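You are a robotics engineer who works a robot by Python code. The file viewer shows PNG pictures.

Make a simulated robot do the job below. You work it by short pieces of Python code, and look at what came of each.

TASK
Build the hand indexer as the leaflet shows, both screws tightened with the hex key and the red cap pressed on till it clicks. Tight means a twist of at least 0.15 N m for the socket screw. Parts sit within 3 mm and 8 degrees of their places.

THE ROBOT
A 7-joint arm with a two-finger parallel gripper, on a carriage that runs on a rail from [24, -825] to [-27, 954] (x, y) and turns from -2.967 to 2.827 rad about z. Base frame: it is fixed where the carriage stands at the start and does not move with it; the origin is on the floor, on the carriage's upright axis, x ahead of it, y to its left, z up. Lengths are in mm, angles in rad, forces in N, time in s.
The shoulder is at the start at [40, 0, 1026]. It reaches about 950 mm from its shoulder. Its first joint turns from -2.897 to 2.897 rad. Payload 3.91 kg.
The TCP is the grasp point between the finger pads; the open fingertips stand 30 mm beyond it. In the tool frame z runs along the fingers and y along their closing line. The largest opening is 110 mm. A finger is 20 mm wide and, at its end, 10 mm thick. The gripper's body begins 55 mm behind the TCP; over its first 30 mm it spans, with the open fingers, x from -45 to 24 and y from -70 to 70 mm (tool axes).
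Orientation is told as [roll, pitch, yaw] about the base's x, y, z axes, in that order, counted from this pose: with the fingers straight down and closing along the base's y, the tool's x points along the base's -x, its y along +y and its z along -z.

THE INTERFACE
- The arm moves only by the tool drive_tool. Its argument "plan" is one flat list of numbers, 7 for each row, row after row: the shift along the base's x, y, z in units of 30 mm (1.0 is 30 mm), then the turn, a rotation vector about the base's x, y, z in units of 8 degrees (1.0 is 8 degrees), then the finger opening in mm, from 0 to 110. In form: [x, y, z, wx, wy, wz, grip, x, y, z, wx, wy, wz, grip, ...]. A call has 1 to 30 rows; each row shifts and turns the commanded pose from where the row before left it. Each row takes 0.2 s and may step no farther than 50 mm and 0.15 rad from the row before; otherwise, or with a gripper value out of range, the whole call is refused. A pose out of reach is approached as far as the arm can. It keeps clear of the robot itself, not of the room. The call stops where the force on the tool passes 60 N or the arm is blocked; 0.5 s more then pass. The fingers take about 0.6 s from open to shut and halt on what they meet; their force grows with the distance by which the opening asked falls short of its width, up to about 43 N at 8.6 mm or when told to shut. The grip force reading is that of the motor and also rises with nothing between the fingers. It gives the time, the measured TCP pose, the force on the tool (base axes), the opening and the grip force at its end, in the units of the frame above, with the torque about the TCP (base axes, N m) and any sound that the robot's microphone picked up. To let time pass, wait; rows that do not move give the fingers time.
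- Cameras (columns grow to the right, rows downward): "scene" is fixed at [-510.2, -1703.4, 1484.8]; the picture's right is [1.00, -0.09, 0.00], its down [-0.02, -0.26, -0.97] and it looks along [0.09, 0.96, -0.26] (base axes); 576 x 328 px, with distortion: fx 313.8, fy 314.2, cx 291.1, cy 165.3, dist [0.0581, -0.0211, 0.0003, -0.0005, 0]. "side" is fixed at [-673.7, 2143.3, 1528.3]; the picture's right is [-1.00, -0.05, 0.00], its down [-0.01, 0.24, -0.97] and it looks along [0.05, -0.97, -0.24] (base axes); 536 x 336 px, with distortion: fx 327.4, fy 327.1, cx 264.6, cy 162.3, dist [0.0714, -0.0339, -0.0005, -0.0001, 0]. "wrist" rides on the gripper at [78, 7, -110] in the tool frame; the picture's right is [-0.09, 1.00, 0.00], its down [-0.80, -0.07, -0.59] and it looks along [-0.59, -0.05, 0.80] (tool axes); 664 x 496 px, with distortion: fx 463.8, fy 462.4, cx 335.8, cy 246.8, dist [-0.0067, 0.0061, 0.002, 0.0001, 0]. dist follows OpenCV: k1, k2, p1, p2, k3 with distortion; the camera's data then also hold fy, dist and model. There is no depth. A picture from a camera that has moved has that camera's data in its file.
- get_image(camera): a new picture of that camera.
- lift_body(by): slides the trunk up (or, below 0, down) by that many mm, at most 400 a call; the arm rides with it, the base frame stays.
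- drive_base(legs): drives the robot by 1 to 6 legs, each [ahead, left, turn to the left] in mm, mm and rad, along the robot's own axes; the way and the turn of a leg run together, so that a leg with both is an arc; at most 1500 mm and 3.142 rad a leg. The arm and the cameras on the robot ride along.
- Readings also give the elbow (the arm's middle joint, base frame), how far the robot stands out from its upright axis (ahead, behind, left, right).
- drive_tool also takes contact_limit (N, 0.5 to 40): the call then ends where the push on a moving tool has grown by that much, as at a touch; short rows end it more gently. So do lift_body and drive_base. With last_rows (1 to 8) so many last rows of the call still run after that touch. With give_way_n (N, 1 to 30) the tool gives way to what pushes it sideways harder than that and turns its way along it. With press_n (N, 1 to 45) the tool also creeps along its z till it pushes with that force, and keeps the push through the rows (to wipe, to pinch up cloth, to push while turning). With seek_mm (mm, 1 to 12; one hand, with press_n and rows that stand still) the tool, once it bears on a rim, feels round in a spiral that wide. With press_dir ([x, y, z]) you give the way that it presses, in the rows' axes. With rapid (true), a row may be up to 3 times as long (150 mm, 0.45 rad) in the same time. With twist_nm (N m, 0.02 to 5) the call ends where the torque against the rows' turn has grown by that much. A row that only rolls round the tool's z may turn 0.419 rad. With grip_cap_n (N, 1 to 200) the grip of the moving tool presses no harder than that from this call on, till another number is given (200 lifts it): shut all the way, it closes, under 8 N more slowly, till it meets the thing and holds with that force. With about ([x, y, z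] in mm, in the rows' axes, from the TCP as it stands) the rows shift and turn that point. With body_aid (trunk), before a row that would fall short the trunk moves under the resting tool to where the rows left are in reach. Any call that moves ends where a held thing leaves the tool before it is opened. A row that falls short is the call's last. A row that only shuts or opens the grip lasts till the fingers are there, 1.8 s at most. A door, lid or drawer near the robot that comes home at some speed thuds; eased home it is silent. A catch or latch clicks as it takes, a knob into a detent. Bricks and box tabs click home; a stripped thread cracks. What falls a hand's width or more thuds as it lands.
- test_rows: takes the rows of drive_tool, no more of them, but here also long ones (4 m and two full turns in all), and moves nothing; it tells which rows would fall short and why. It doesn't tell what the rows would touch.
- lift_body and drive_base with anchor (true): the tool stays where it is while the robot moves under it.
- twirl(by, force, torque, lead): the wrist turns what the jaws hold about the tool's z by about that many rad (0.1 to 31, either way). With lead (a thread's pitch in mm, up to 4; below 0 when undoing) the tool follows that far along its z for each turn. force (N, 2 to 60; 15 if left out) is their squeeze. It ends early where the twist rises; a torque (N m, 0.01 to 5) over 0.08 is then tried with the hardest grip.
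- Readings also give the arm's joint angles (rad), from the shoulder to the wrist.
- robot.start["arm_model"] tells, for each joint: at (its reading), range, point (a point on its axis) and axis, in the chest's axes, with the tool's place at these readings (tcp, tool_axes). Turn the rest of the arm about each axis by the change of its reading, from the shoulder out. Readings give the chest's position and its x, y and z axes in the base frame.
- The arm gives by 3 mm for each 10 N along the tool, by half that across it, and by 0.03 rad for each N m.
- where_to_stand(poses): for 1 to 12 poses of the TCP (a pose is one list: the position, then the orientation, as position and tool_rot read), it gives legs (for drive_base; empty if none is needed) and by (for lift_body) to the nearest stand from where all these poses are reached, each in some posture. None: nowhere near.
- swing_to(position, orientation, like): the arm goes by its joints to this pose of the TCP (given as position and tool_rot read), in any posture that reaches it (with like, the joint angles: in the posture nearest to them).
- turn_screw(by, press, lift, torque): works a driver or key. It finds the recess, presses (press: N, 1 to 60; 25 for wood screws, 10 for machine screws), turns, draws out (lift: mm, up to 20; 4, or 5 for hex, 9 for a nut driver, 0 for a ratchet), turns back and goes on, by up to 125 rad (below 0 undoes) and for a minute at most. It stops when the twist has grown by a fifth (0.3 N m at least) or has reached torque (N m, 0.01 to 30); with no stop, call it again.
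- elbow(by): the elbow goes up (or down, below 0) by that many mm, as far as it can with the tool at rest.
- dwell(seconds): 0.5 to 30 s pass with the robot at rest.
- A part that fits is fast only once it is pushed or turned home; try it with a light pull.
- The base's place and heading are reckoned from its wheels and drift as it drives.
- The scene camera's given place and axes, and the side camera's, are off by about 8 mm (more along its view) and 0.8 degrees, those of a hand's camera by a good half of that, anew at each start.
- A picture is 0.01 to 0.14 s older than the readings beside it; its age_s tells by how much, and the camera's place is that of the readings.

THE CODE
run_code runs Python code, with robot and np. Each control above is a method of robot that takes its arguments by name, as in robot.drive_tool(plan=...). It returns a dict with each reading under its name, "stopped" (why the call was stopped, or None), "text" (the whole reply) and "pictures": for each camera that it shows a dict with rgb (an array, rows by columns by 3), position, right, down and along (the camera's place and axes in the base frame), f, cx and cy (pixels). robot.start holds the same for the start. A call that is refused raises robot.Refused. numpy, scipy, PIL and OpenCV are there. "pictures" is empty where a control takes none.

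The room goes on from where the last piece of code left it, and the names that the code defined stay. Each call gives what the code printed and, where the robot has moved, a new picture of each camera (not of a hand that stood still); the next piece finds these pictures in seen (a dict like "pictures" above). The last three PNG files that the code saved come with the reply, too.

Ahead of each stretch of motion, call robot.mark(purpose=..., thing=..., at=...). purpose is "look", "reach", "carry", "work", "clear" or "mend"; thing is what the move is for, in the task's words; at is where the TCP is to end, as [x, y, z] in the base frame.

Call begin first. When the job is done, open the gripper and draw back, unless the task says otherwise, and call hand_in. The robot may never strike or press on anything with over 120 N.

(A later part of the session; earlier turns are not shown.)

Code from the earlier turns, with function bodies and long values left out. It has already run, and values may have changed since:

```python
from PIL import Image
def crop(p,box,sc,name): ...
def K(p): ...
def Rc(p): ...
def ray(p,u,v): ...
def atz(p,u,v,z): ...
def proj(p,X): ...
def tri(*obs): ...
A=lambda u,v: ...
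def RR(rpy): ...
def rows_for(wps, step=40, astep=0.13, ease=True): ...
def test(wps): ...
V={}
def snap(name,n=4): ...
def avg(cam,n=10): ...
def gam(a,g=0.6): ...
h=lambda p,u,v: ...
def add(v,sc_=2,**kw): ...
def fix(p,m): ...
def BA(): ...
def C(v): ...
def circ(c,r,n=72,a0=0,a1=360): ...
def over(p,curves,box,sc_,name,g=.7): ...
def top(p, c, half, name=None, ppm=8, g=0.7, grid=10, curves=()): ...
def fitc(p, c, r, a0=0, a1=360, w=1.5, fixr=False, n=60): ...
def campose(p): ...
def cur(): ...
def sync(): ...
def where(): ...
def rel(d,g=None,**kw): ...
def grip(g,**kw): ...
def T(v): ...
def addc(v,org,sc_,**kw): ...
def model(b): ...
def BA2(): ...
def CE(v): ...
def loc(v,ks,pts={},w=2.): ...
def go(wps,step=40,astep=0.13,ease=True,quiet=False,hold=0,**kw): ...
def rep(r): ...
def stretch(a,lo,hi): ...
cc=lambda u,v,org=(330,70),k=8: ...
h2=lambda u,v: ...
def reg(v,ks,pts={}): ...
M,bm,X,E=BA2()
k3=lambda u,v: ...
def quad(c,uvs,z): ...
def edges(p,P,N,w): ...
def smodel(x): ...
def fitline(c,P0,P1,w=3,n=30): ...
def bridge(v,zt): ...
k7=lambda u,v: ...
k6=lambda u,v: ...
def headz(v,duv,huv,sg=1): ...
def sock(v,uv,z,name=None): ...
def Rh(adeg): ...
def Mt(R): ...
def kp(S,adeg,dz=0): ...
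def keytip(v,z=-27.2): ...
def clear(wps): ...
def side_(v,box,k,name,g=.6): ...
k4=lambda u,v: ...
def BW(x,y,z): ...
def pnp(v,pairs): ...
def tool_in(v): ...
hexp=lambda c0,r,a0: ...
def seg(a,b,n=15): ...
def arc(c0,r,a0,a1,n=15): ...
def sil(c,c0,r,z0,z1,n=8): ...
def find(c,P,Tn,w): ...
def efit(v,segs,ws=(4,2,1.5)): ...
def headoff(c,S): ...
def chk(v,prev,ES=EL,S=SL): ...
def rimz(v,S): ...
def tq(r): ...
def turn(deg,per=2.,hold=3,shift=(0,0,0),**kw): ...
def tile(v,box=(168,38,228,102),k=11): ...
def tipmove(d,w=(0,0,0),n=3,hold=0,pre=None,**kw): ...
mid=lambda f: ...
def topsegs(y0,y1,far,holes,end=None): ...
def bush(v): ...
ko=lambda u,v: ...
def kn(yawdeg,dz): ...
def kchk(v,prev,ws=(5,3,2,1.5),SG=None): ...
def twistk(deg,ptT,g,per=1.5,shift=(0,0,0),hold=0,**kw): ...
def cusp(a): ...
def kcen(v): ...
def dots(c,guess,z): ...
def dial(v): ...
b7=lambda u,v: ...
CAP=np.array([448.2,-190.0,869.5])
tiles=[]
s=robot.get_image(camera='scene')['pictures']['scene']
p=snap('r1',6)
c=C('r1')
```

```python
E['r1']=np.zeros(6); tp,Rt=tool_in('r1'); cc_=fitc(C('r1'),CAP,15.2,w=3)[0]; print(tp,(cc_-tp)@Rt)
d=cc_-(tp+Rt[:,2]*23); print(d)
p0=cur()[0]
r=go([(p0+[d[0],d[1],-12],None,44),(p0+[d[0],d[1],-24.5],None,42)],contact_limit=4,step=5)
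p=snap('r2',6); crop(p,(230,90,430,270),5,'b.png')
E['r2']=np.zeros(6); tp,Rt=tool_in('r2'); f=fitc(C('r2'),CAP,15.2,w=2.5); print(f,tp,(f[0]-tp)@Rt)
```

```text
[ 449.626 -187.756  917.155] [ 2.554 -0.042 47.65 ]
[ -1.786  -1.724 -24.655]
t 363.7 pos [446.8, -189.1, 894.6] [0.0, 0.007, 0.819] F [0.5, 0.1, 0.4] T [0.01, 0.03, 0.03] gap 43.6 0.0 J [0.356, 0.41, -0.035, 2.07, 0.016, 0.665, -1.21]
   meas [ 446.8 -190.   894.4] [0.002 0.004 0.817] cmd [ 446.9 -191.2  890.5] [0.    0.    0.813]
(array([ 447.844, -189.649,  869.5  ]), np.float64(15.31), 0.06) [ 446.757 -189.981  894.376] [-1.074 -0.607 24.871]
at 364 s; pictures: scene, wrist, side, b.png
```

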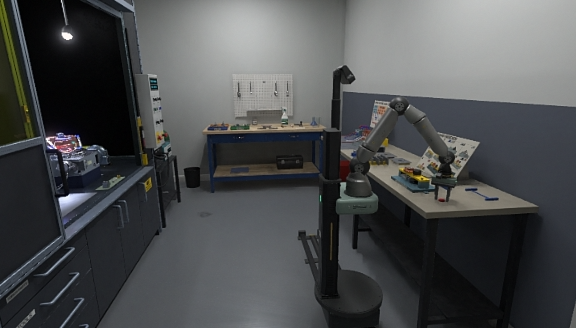

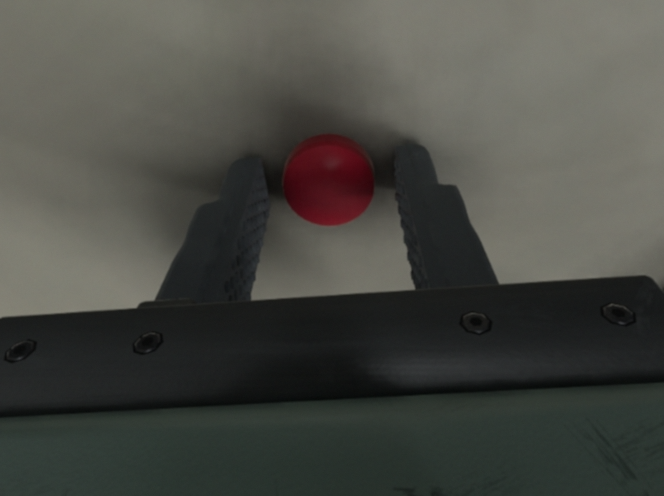

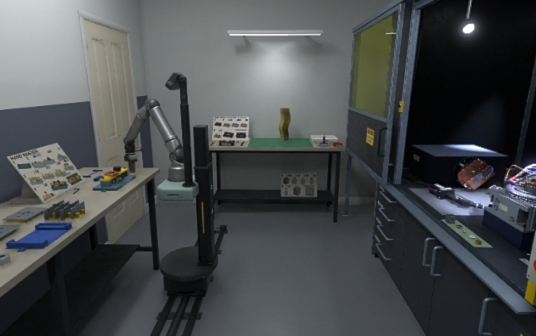

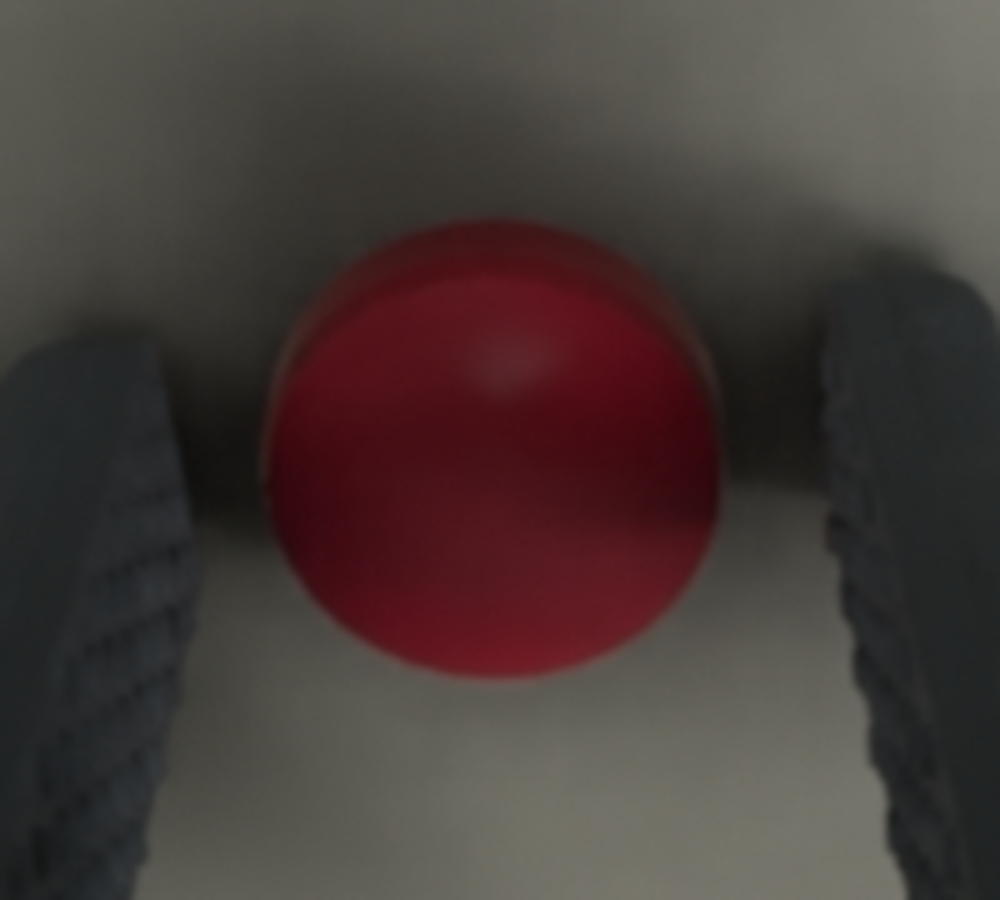

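```python
r=rel((0.7,0.2,-2.2),36,contact_limit=4)
r=grip(20,hold=1)
p=snap('r3',6); crop(p,(230,90,430,270),5,'b.png')
E['r3']=np.zeros(6); tp,Rt=tool_in('r3'); f=fitc(C('r3'),CAP,15.2,w=2); print(f,tp,(f[0]-tp)@Rt)
```

```text
t 364.2 pos [448.5, -190.8, 892.5] [-0.005, -0.002, 0.818] F [0.2, -0.3, -0.4] T [0.0, -0.01, 0.0] gap 35.7 0.1 J [0.358, 0.414, -0.033, 2.072, 0.019, 0.651, -1.213]
   meas [ 448.9 -190.   891.3] [-0.006  0.     0.817] cmd [ 447.6 -191.   888.3] [0.    0.    0.813]
t 365.0 pos [448.6, -190.8, 892.6] [0.002, 0.006, 0.817] F [0.3, -0.3, -0.2] T [-0.01, 0.01, 0.01] gap 30.7 43.2 J [0.356, 0.417, -0.035, 2.066, 0.016, 0.661, -1.21]
    ['mean force: [-0.14, -0.07, 0.47]']
   meas [ 449.2 -189.9  892.7] [0.001 0.004 0.819] cmd [ 447.6 -191.   888.3] [0.    0.    0.813]
(array([ 449.3  , -189.588,  869.5  ]), np.float64(15.35), 0.05) [ 449.177 -189.898  892.723] [-0.408  0.091 23.222]
at 365 s; pictures: scene, wrist, side, b.png
```

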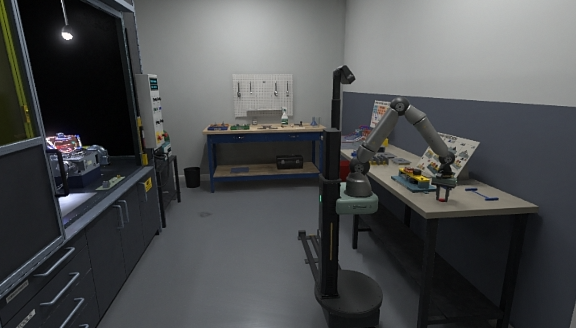

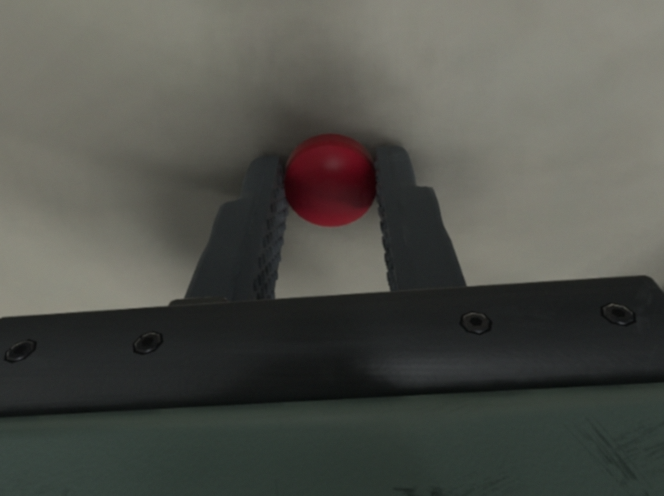

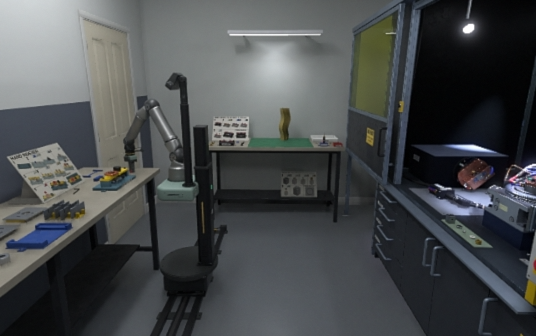

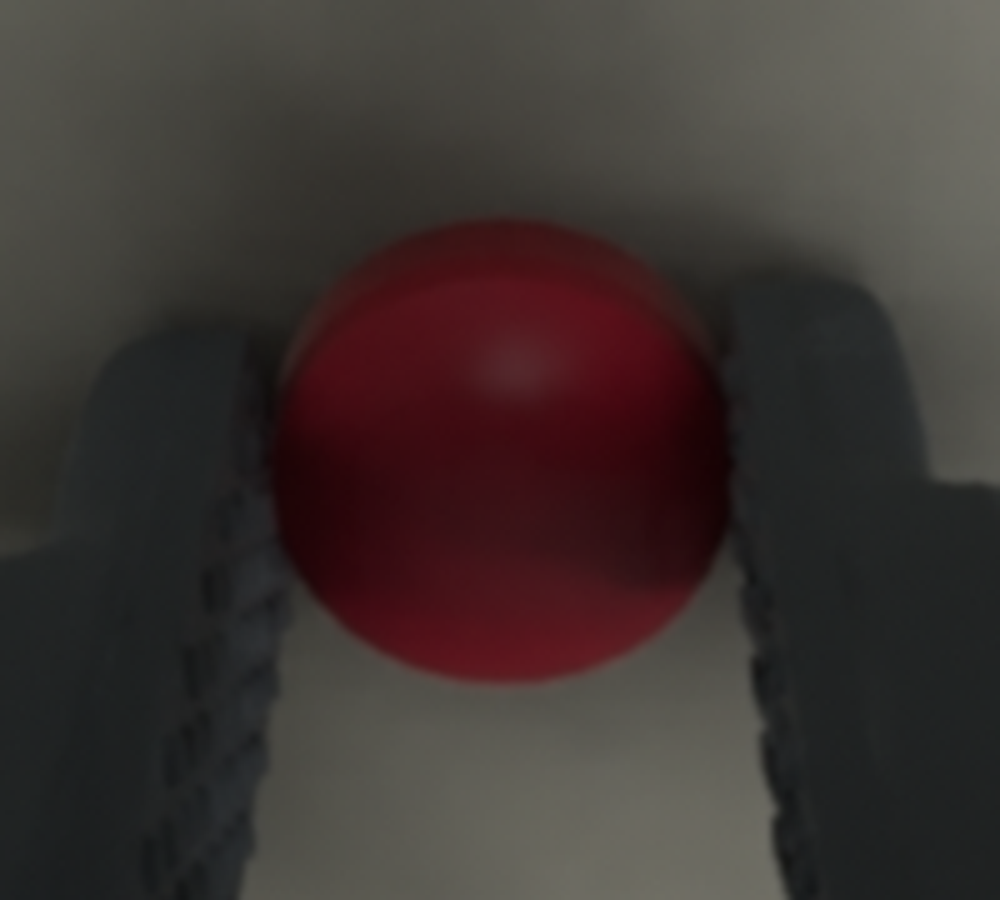

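```python
cT=(f[0]-tp)@Rt
robot.mark(purpose='carry',thing='red cap',at=[425,136,996])
r=go([((447.6,-190,915),None,None),((444,-150,995),None,None),((437,-50,1028),None,None),((427,100,1028),None,None),((424.7,134,1016),None,None),((424.6,135.0,1001),None,None)])
p=snap('r4',6); crop(p,(0,0,664,496),2,'a.png'); crop(p,(230,70,430,250),5,'b.png')
```

```text
t 368.1 pos [425.4, 134.7, 1006.1] [0.003, -0.002, 0.818] F [0.5, -0.5, 0.7] T [0.01, -0.01, -0.01] gap 30.7 42.5 J [-0.15, 0.187, 0.264, 2.023, -0.054, 0.939, -0.367]
   meas [ 426.6  133.1 1006.3] [ 0.004 -0.002  0.818] cmd [ 424.6  135.  1001. ] [0.    0.    0.813]
at 368 s; pictures: scene, wrist, side, a.png, b.png
```

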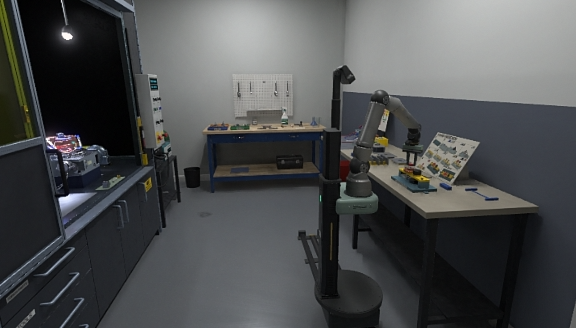

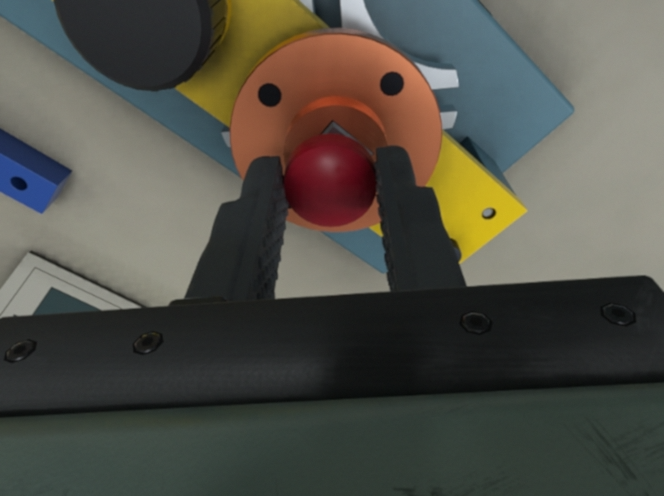

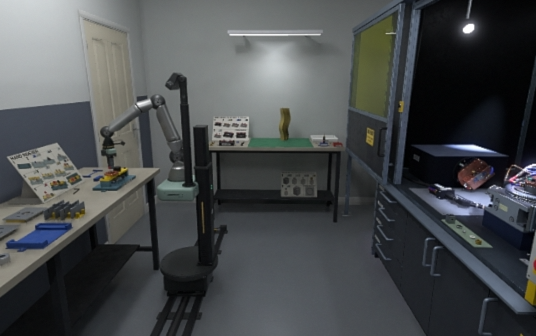

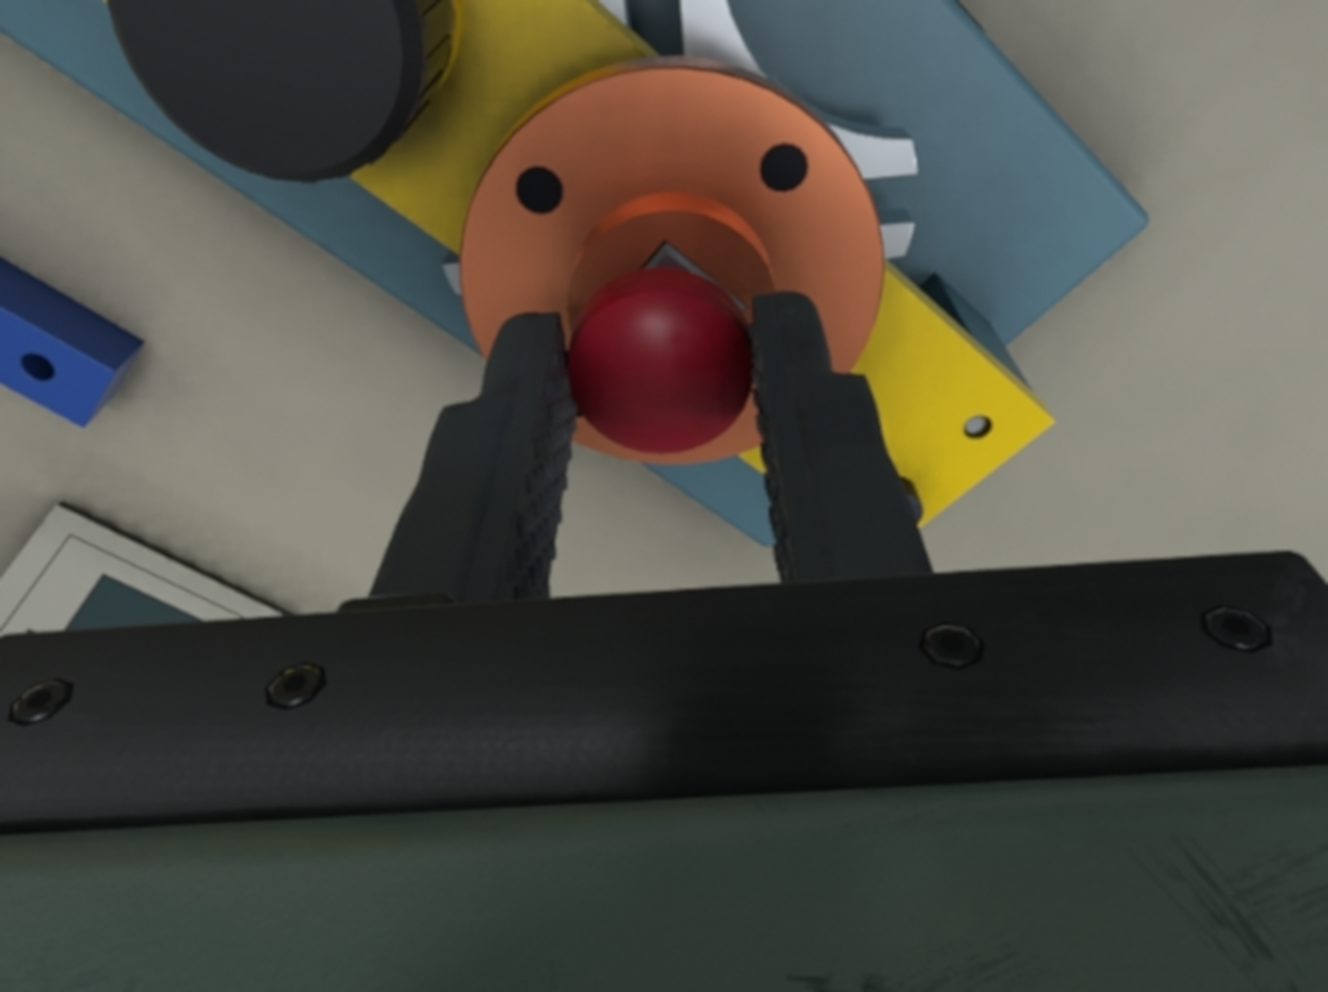

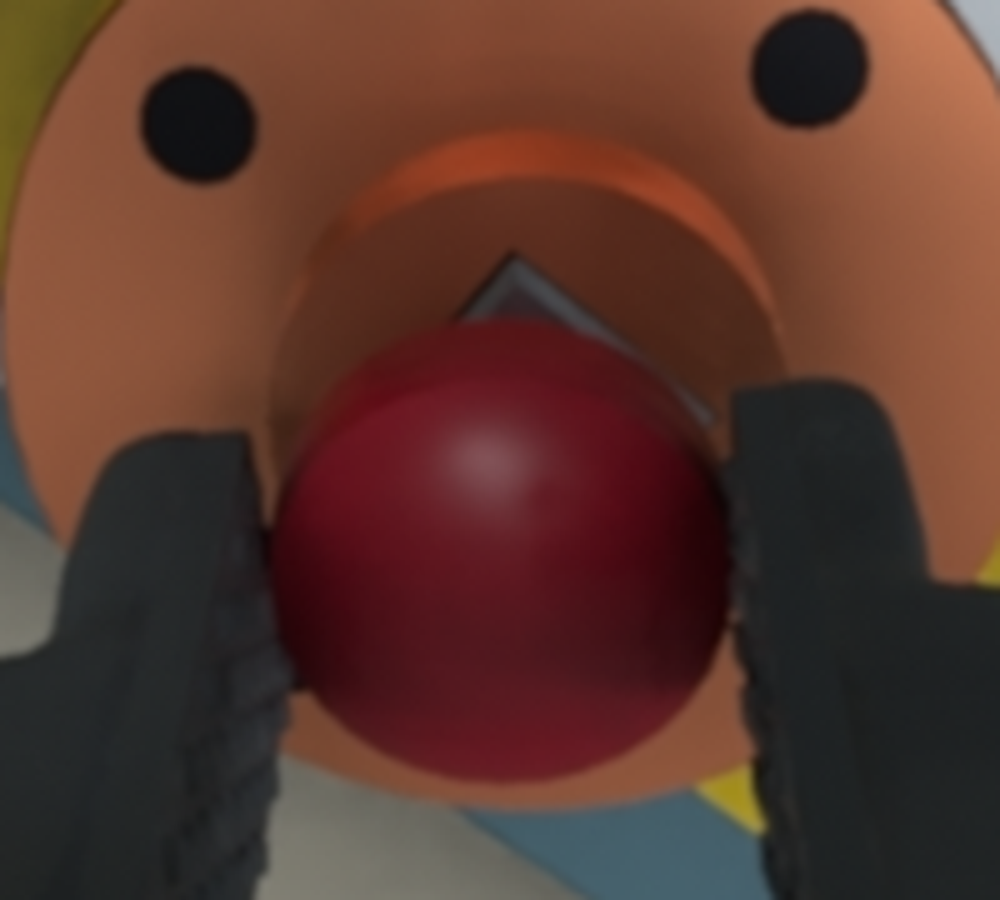

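```python
ZP=947.3
def dialm(v,px):
    c=C(v); Q=np.array([fitc(c,atz(c,*h2(*u),ZP),4.35,w=1.5)[0] for u in px]); dd=Q[1]-Q[0]; L=np.linalg.norm(dd)
    ctr=(Q[0]+Q[1])/2+np.array([dd[1],-dd[0],0])/2
    a=fitc(c,ctr,41.5,a0=125,a1=325,w=1.5); h=fitc(c,ctr+[0,0,10],20,a0=150,a1=300,w=1.2,fixr=True)
    print(v,'dots ctr',ctr,'L',round(L,2),'head',round(np.degrees(np.arctan2(dd[1],dd[0]))-135,2),'plate',a,'hub',h,'cam',c['position'])
    return ctr,L,a
A7=dialm('q7',[(506,224),(787,198)]); A0=dialm('r0',[(553,163),(781,142),(586,362),(785,346)]); A4=dialm('r4',[(539,189),(783,167)])
for v,A in [('q7',A7),('r0',A0)]:
    for z in (963,964): print(v,z,fitc(C(v),[*A[0][:2],z],3.2,w=.8))
E['r4']=np.zeros(6); tp,Rt=tool_in('r4'); cb=tp+Rt@(cT+[0,0,8.5]); print('cap bottom',cb, fitc(C('r4'),tp+Rt@cT,15.35,a0=-45,a1=135,w=1,fixr=True),tp+Rt@cT)
```

```text
q7 dots ctr [426.123 137.037 947.3  ] L 45.25 head 1.81 plate (array([426.184, 137.256, 947.3  ]), np.float64(41.69), 0.05) hub (array([425.924, 136.884, 957.3  ]), 20, 0.04) cam [ 369.09    89.163 1093.532]
r0 dots ctr [425.956 136.978 947.3  ] L 45.29 head 1.8 plate (array([426.01 , 137.197, 947.3  ]), np.float64(41.72), 0.05) hub (array([425.75 , 136.825, 957.3  ]), 20, 0.08) cam [ 368.993   84.762 1135.534]
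r4 dots ctr [426.351 135.679 947.3  ] L 45.16 head 1.89 plate (array([426.402, 135.901, 947.3  ]), np.float64(41.61), 0.05) hub (array([426.298, 135.553, 957.3  ]), 20, 0.04) cam [ 368.78    84.159 1118.638]
q7 963 (array([426.625, 137.474, 963.   ]), np.float64(3.28), 0.1)
q7 964 (array([426.187, 137.114, 964.   ]), np.float64(3.26), 0.1)
r0 963 (array([426.065, 137.325, 963.   ]), np.float64(2.96), 0.04)
r0 964 (array([425.734, 137.021, 964.   ]), np.float64(2.94), 0.04)
cap bottom [426.758 133.583 974.592] (array([426.886, 133.586, 983.092]), 15.35, 0.04) [426.77  133.546 983.092]
at 368 s; pictures: none, as the robot has not moved
```

```python
def capoff(v):
    c=C(v); G=[np.array([426.2,136.6,ZP])+32*np.array([np.cos(a),np.sin(a),0]) for a in np.radians([-88.2,181.8])]
    Q=np.array([fitc(c,fitc(c,g_,4.35,w=3,fixr=True)[0],4.35,w=1.2)[0] for g_ in G]); dd=Q[1]-Q[0]; L=np.linalg.norm(dd)
    ctr=(Q[0]+Q[1])/2+np.array([dd[1],-dd[0],0])/2; o=c['position']; ctr=o+(ctr-o)*45.25/L
    E[v]=np.zeros(6); tp,Rt=tool_in(v); f=fitc(c,tp+Rt@cT,15.35,a0=-45,a1=135,w=1.2,fixr=True); cb=f[0]+Rt[:,2]*8.5
    print(v,'dial',ctr,'L',round(L,2),'head',round(np.degrees(np.arctan2(dd[1],dd[0]))-135,2),'cap bottom',cb,'slip',f[0]-tp-Rt@cT,'need',(ctr-cb)[:2],'over plate',round(cb[2]-ctr[2],1)); return ctr-cb
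r=rel((-0.45,2.2,-8.5),contact_limit=4,step=4)
p=snap('r5',6); crop(p,(230,70,430,250),5,'b.png'); d=capoff('r5')
```

```text
t 369.4 pos [424.8, 137.3, 994.6] [0.003, -0.002, 0.818] F [-0.1, 0.3, -0.3] T [-0.03, -0.02, 0.0] gap 30.7 43.0 J [-0.159, 0.201, 0.265, 2.039, -0.063, 0.909, -0.351]
   meas [423.5 138.  996. ] [ 0.003 -0.002  0.819] cmd [424.1 137.2 992.5] [0.    0.    0.813]
r5 dial [425.099 136.808 947.468] L 45.3 head 1.91 cap bottom [423.786 138.473 964.303] slip [0.127 0.039 0.   ] need [ 1.313 -1.665] over plate 16.8
at 369 s; pictures: scene, wrist, side, b.png
```

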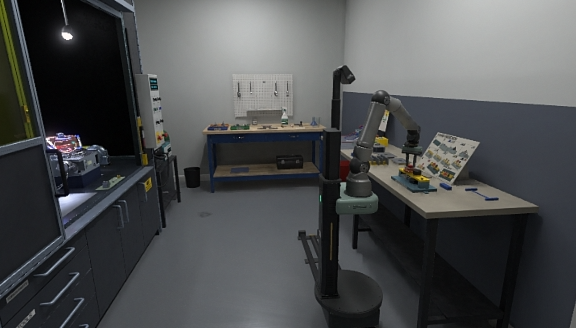

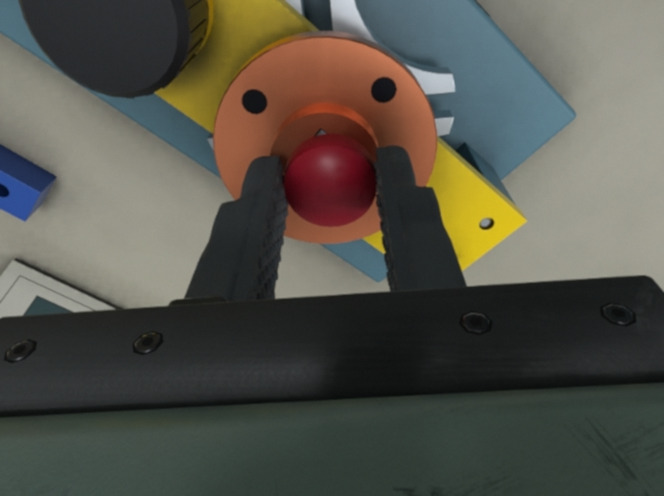

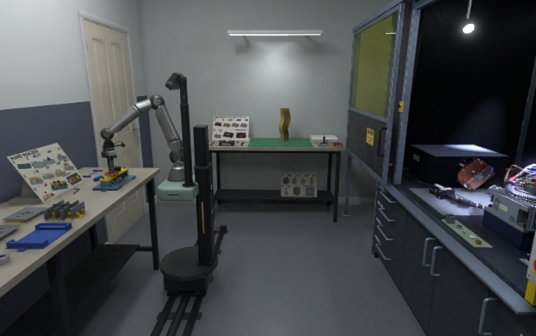

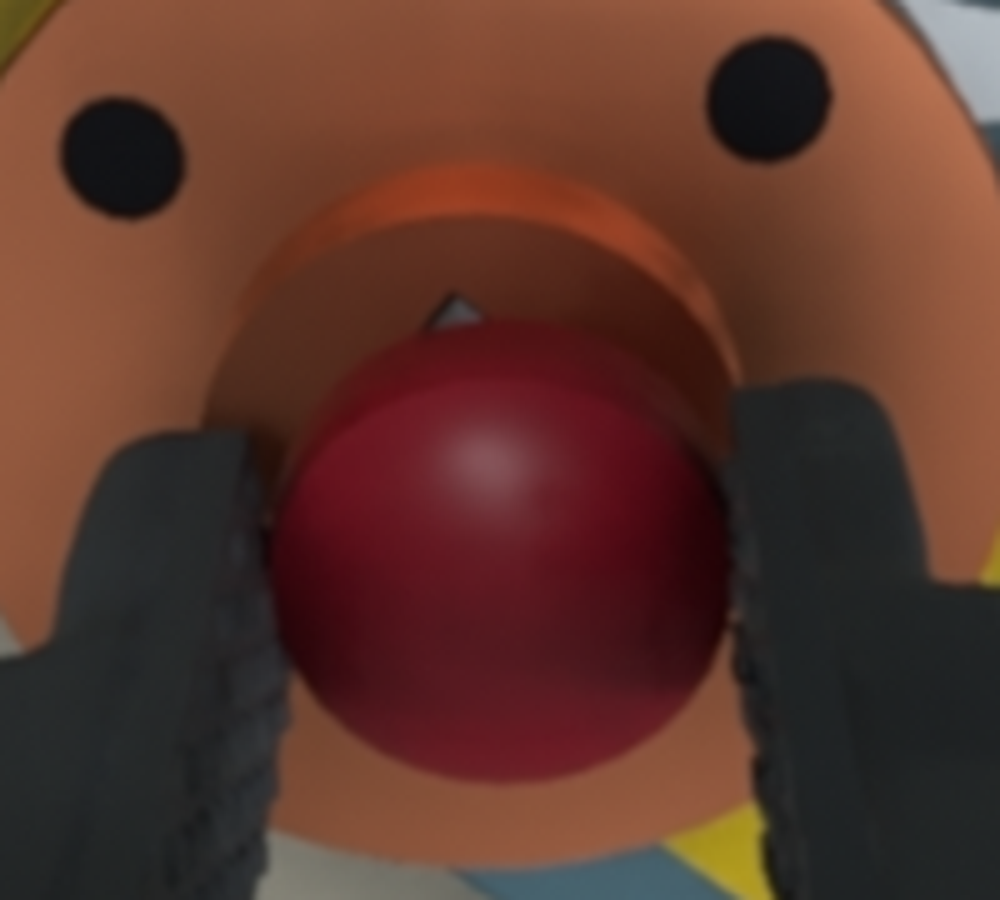

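```python
r=rel((1.0,-1.3,0),contact_limit=4,step=4)
p=snap('r6',6); crop(p,(230,70,430,250),5,'b.png'); d=capoff('r6')
```

```text
t 369.9 pos [426.1, 136.2, 994.4] [0.003, -0.002, 0.818] F [0.2, 0.0, 0.0] T [0.01, -0.02, -0.01] gap 30.7 42.5 J [-0.155, 0.202, 0.264, 2.037, -0.061, 0.911, -0.354]
   meas [424.4 136.3 994.2] [ 0.004 -0.001  0.817] cmd [425.1 135.9 992.5] [0.    0.    0.813]
r6 dial [424.937 136.565 945.989] L 44.88 head 1.78 cap bottom [424.698 136.86  962.499] slip [ 0.11   0.032 -0.   ] need [ 0.238 -0.294] over plate 16.5
at 370 s; pictures: scene, wrist, side, b.png
```

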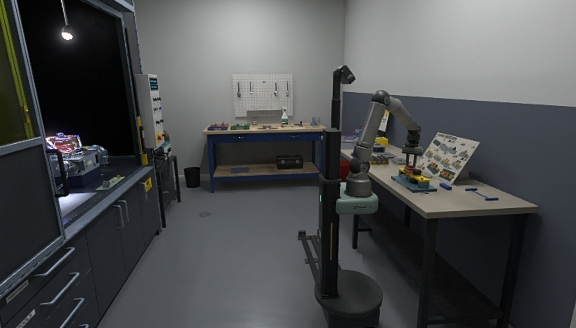

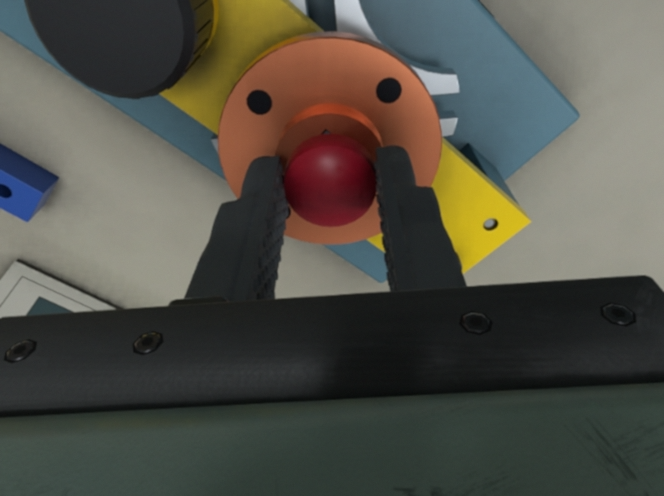

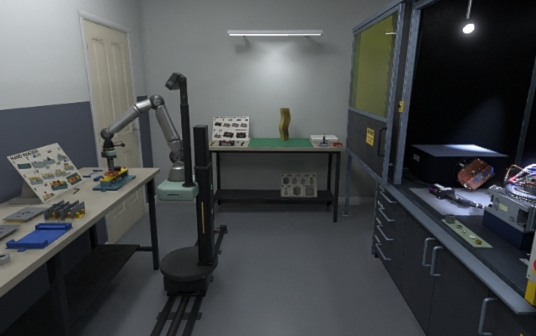

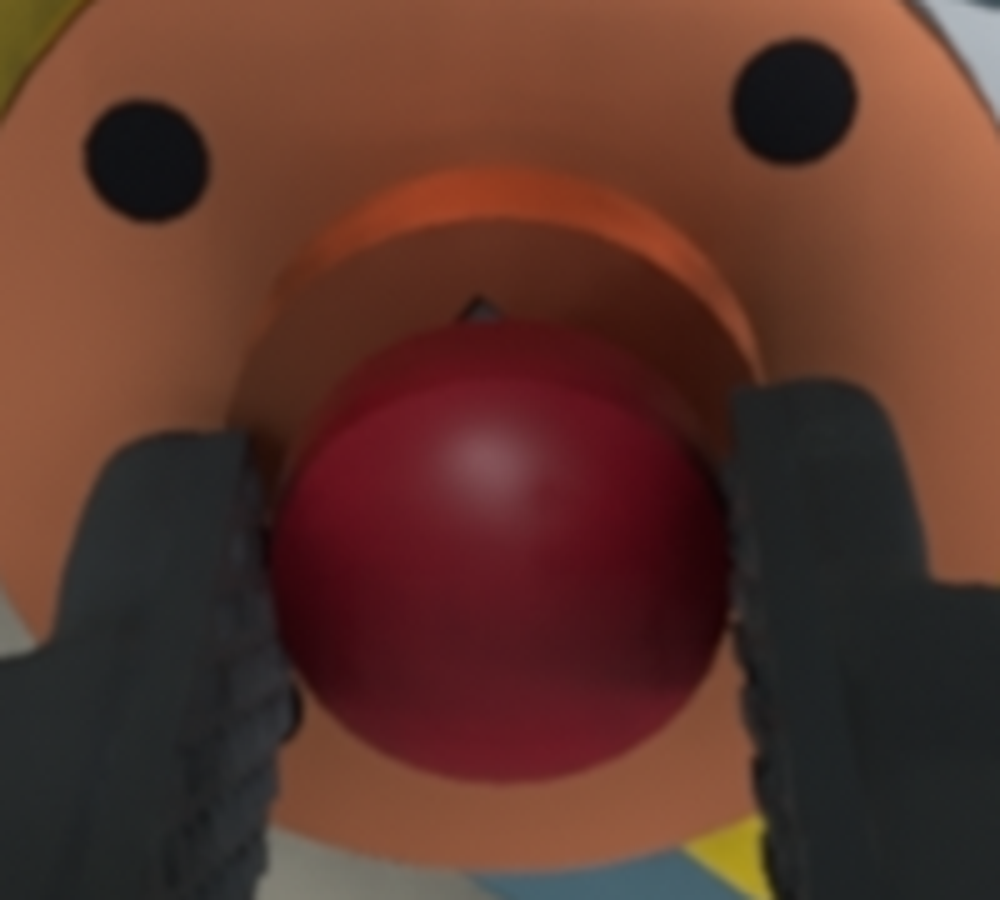

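```python
robot.mark(purpose='work',thing='red cap',at=[426,136,989])
r=rel((0.2,-0.2,-9),contact_limit=12,step=1.5,hold=2)
print(r['text'])
p=snap('r7',6); crop(p,(230,70,430,250),5,'b.png'); d=capoff('r7')
```

```text
t 372.3 pos [425.7, 136.1, 989.6] [0.0, -0.001, 0.816] F [-0.7, -1.7, 10.2] T [-0.14, 0.03, 0.02] gap 30.7 43.6 J [-0.161, 0.213, 0.262, 2.04, -0.07, 0.897, -0.346]
    ['mean force: [-1.53, -1.69, 9.57]', 'heard: snap']
   meas [426.4 137.  989.5] [0.001 0.001 0.818] cmd [425.3 135.7 983.5] [0.    0.    0.813]
time: 372.3
position: [425.7, 136.1, 989.6]
tool_rot: [0.0, -0.001, 0.816]
force: [-0.7, -1.7, 10.2]
mean force: [-1.53, -1.69, 9.57]
ft_torque: [-0.14, 0.03, 0.02]
finger_gap: 30.7
grasp_force: 43.6
joint angles: [-0.161, 0.213, 0.262, 2.04, -0.07, 0.897, -0.346]
elbow: [154.0, 2.7, 1390.7]
joints allow a turn about the tool's z of: [3.491, -3.665]
trunk travel left (down, up): [-471.0, 119.0]
robot x, y, heading: [0.9, -29.2, 0.012]
stands out: [484.0, 209.0, 1196.0, 1008.0]
chest position: [0.5, -28.0, 1026.0]
chest axes: [[0.9999, 0.0103, 0.0005], [-0.0103, 0.9999, 0.0003], [-0.0005, -0.0003, 1.0]]
heard: snap
r7 dial [426.924 137.299 946.48 ] L 45.01 head 1.91 cap bottom [426.631 137.331 957.778] slip [0.083 0.001 0.   ] need [ 0.293 -0.032] over plate 11.3
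at 372 s; pictures: scene, wrist, side, b.png
```

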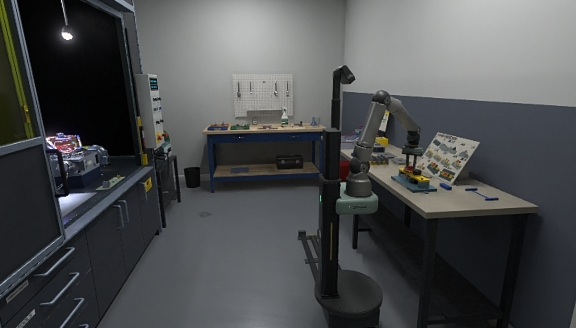

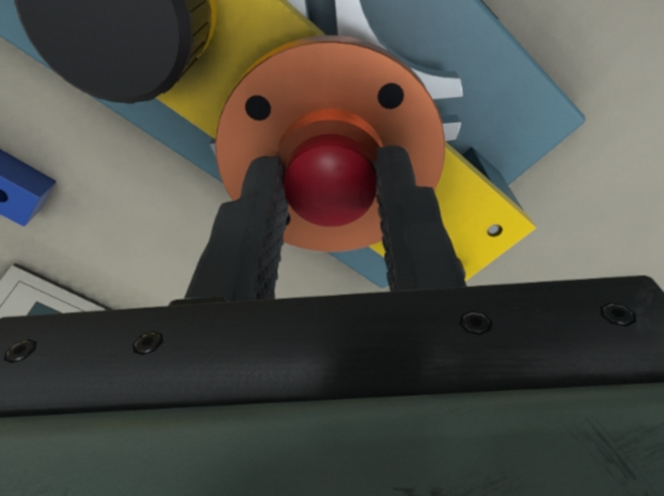

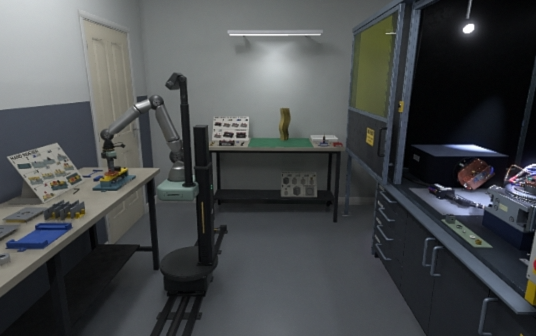

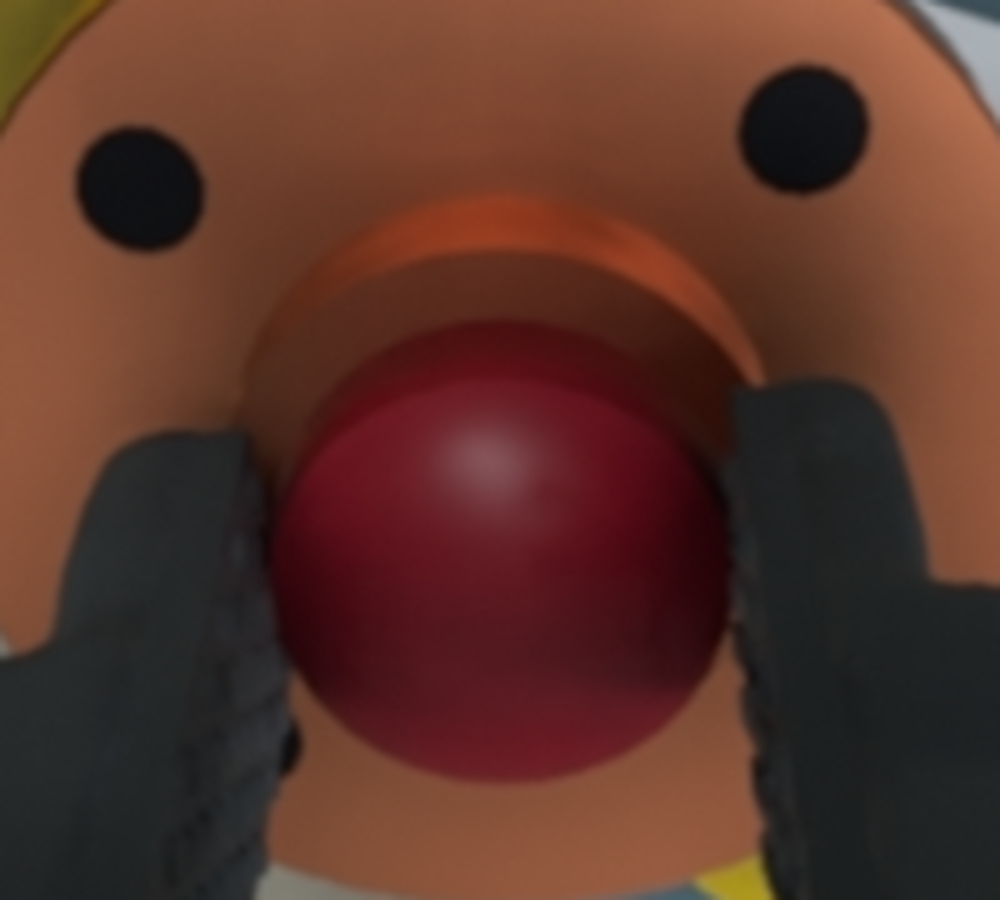

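```python
r=rel((0,0,5.2),step=1.8,hold=3)
p=snap('r8',6); crop(p,(230,70,430,250),5,'b.png'); d=capoff('r8')
```

```text
t 374.0 pos [425.6, 135.8, 989.7] [0.004, 0.0, 0.818] F [0.6, 0.5, -2.8] T [-0.01, 0.02, -0.02] gap 30.7 42.6 J [-0.157, 0.209, 0.264, 2.044, -0.066, 0.897, -0.351]
    ['mean force: [-0.23, -0.34, -2.86]']
   meas [425.7 135.1 989.9] [ 0.002 -0.001  0.817] cmd [425.3 135.7 988.7] [0.    0.    0.813]
r8 dial [426.301 135.588 946.781] L 45.1 head 1.93 cap bottom [425.983 135.586 958.183] slip [0.079 0.012 0.   ] need [0.318 0.002] over plate 11.4
at 374 s; pictures: scene, wrist, side, b.png
```

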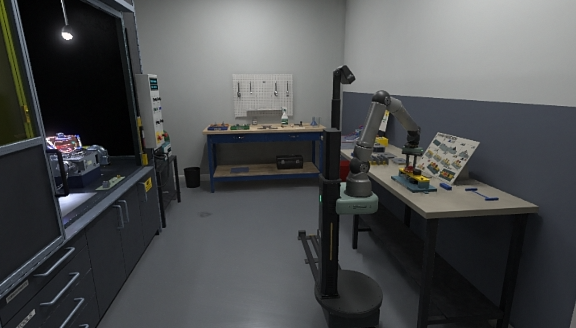

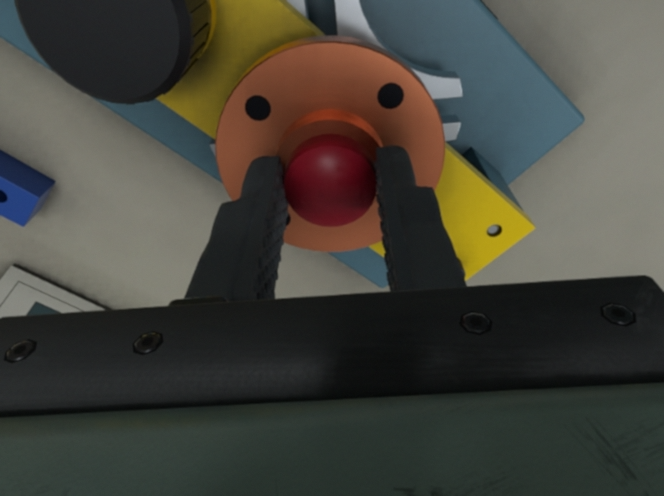

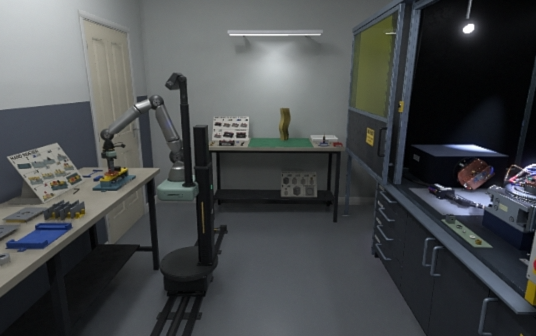

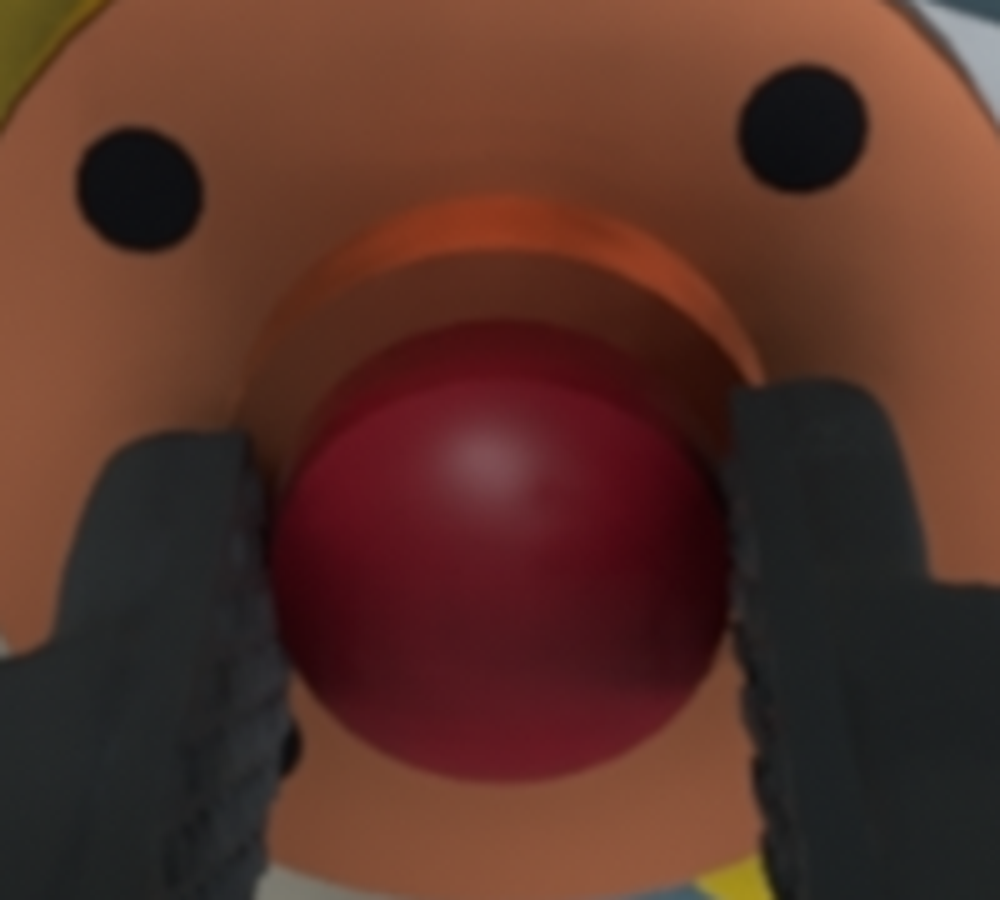

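```python
W=[((425,135.5,1030),None,80),((400,118,1120),(0,0,0.35),100),((375,100,1170),(0,0,0),110)]
test(W)
robot.mark(purpose='clear',thing='red cap',at=[375,100,1170])
r=grip(52)
r=go(W)
p=snap('z1',6); crop(p,(0,0,664,496),2,'a.png')
s=robot.get_image(camera='scene')['pictures']['scene']; s0=robot.start['pictures']['scene']
Image.fromarray(np.vstack([s0['rgb'][130:220,350:540],s['rgb'][130:220,350:540]])).resize((190*6,180*6),Image.LANCZOS).save('b.png')
s=robot.get_image(camera='side')['pictures']['side']; s0=robot.start['pictures']['side']
Image.fromarray(np.vstack([s0['rgb'][135:270,0:170],s['rgb'][135:270,0:170]])).resize((170*5,270*5),Image.LANCZOS).save('c.png')
```

```text
every row is in reach
t 374.8 pos [425.5, 135.6, 992.3] [0.002, 0.0, 0.818] F [-0.4, -0.2, -0.4] T [-0.01, 0.01, -0.02] gap 51.4 0.1 J [-0.157, 0.208, 0.264, 2.04, -0.065, 0.899, -0.351]
    ['mean force: [0.04, 0.04, -1.09]']
   meas [425.  136.4 991.9] [ 0.003 -0.002  0.818] cmd [425.3 135.7 988.7] [0.    0.    0.813]
t 377.6 pos [377.0, 101.1, 1172.8] [0.0, -0.001, -0.002] F [-0.1, -0.2, 0.8] T [0.0, -0.02, -0.01] gap 109.3 0.1 J [-0.119, -0.105, 0.22, 1.859, 0.023, 1.382, 0.346]
   meas [ 376.9  102.5 1173.6] [ 0.002 -0.003 -0.   ] cmd [ 375.  100. 1170.] [0. 0. 0.]
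at 378 s; pictures: scene, wrist, side, a.png, b.png, c.png
```

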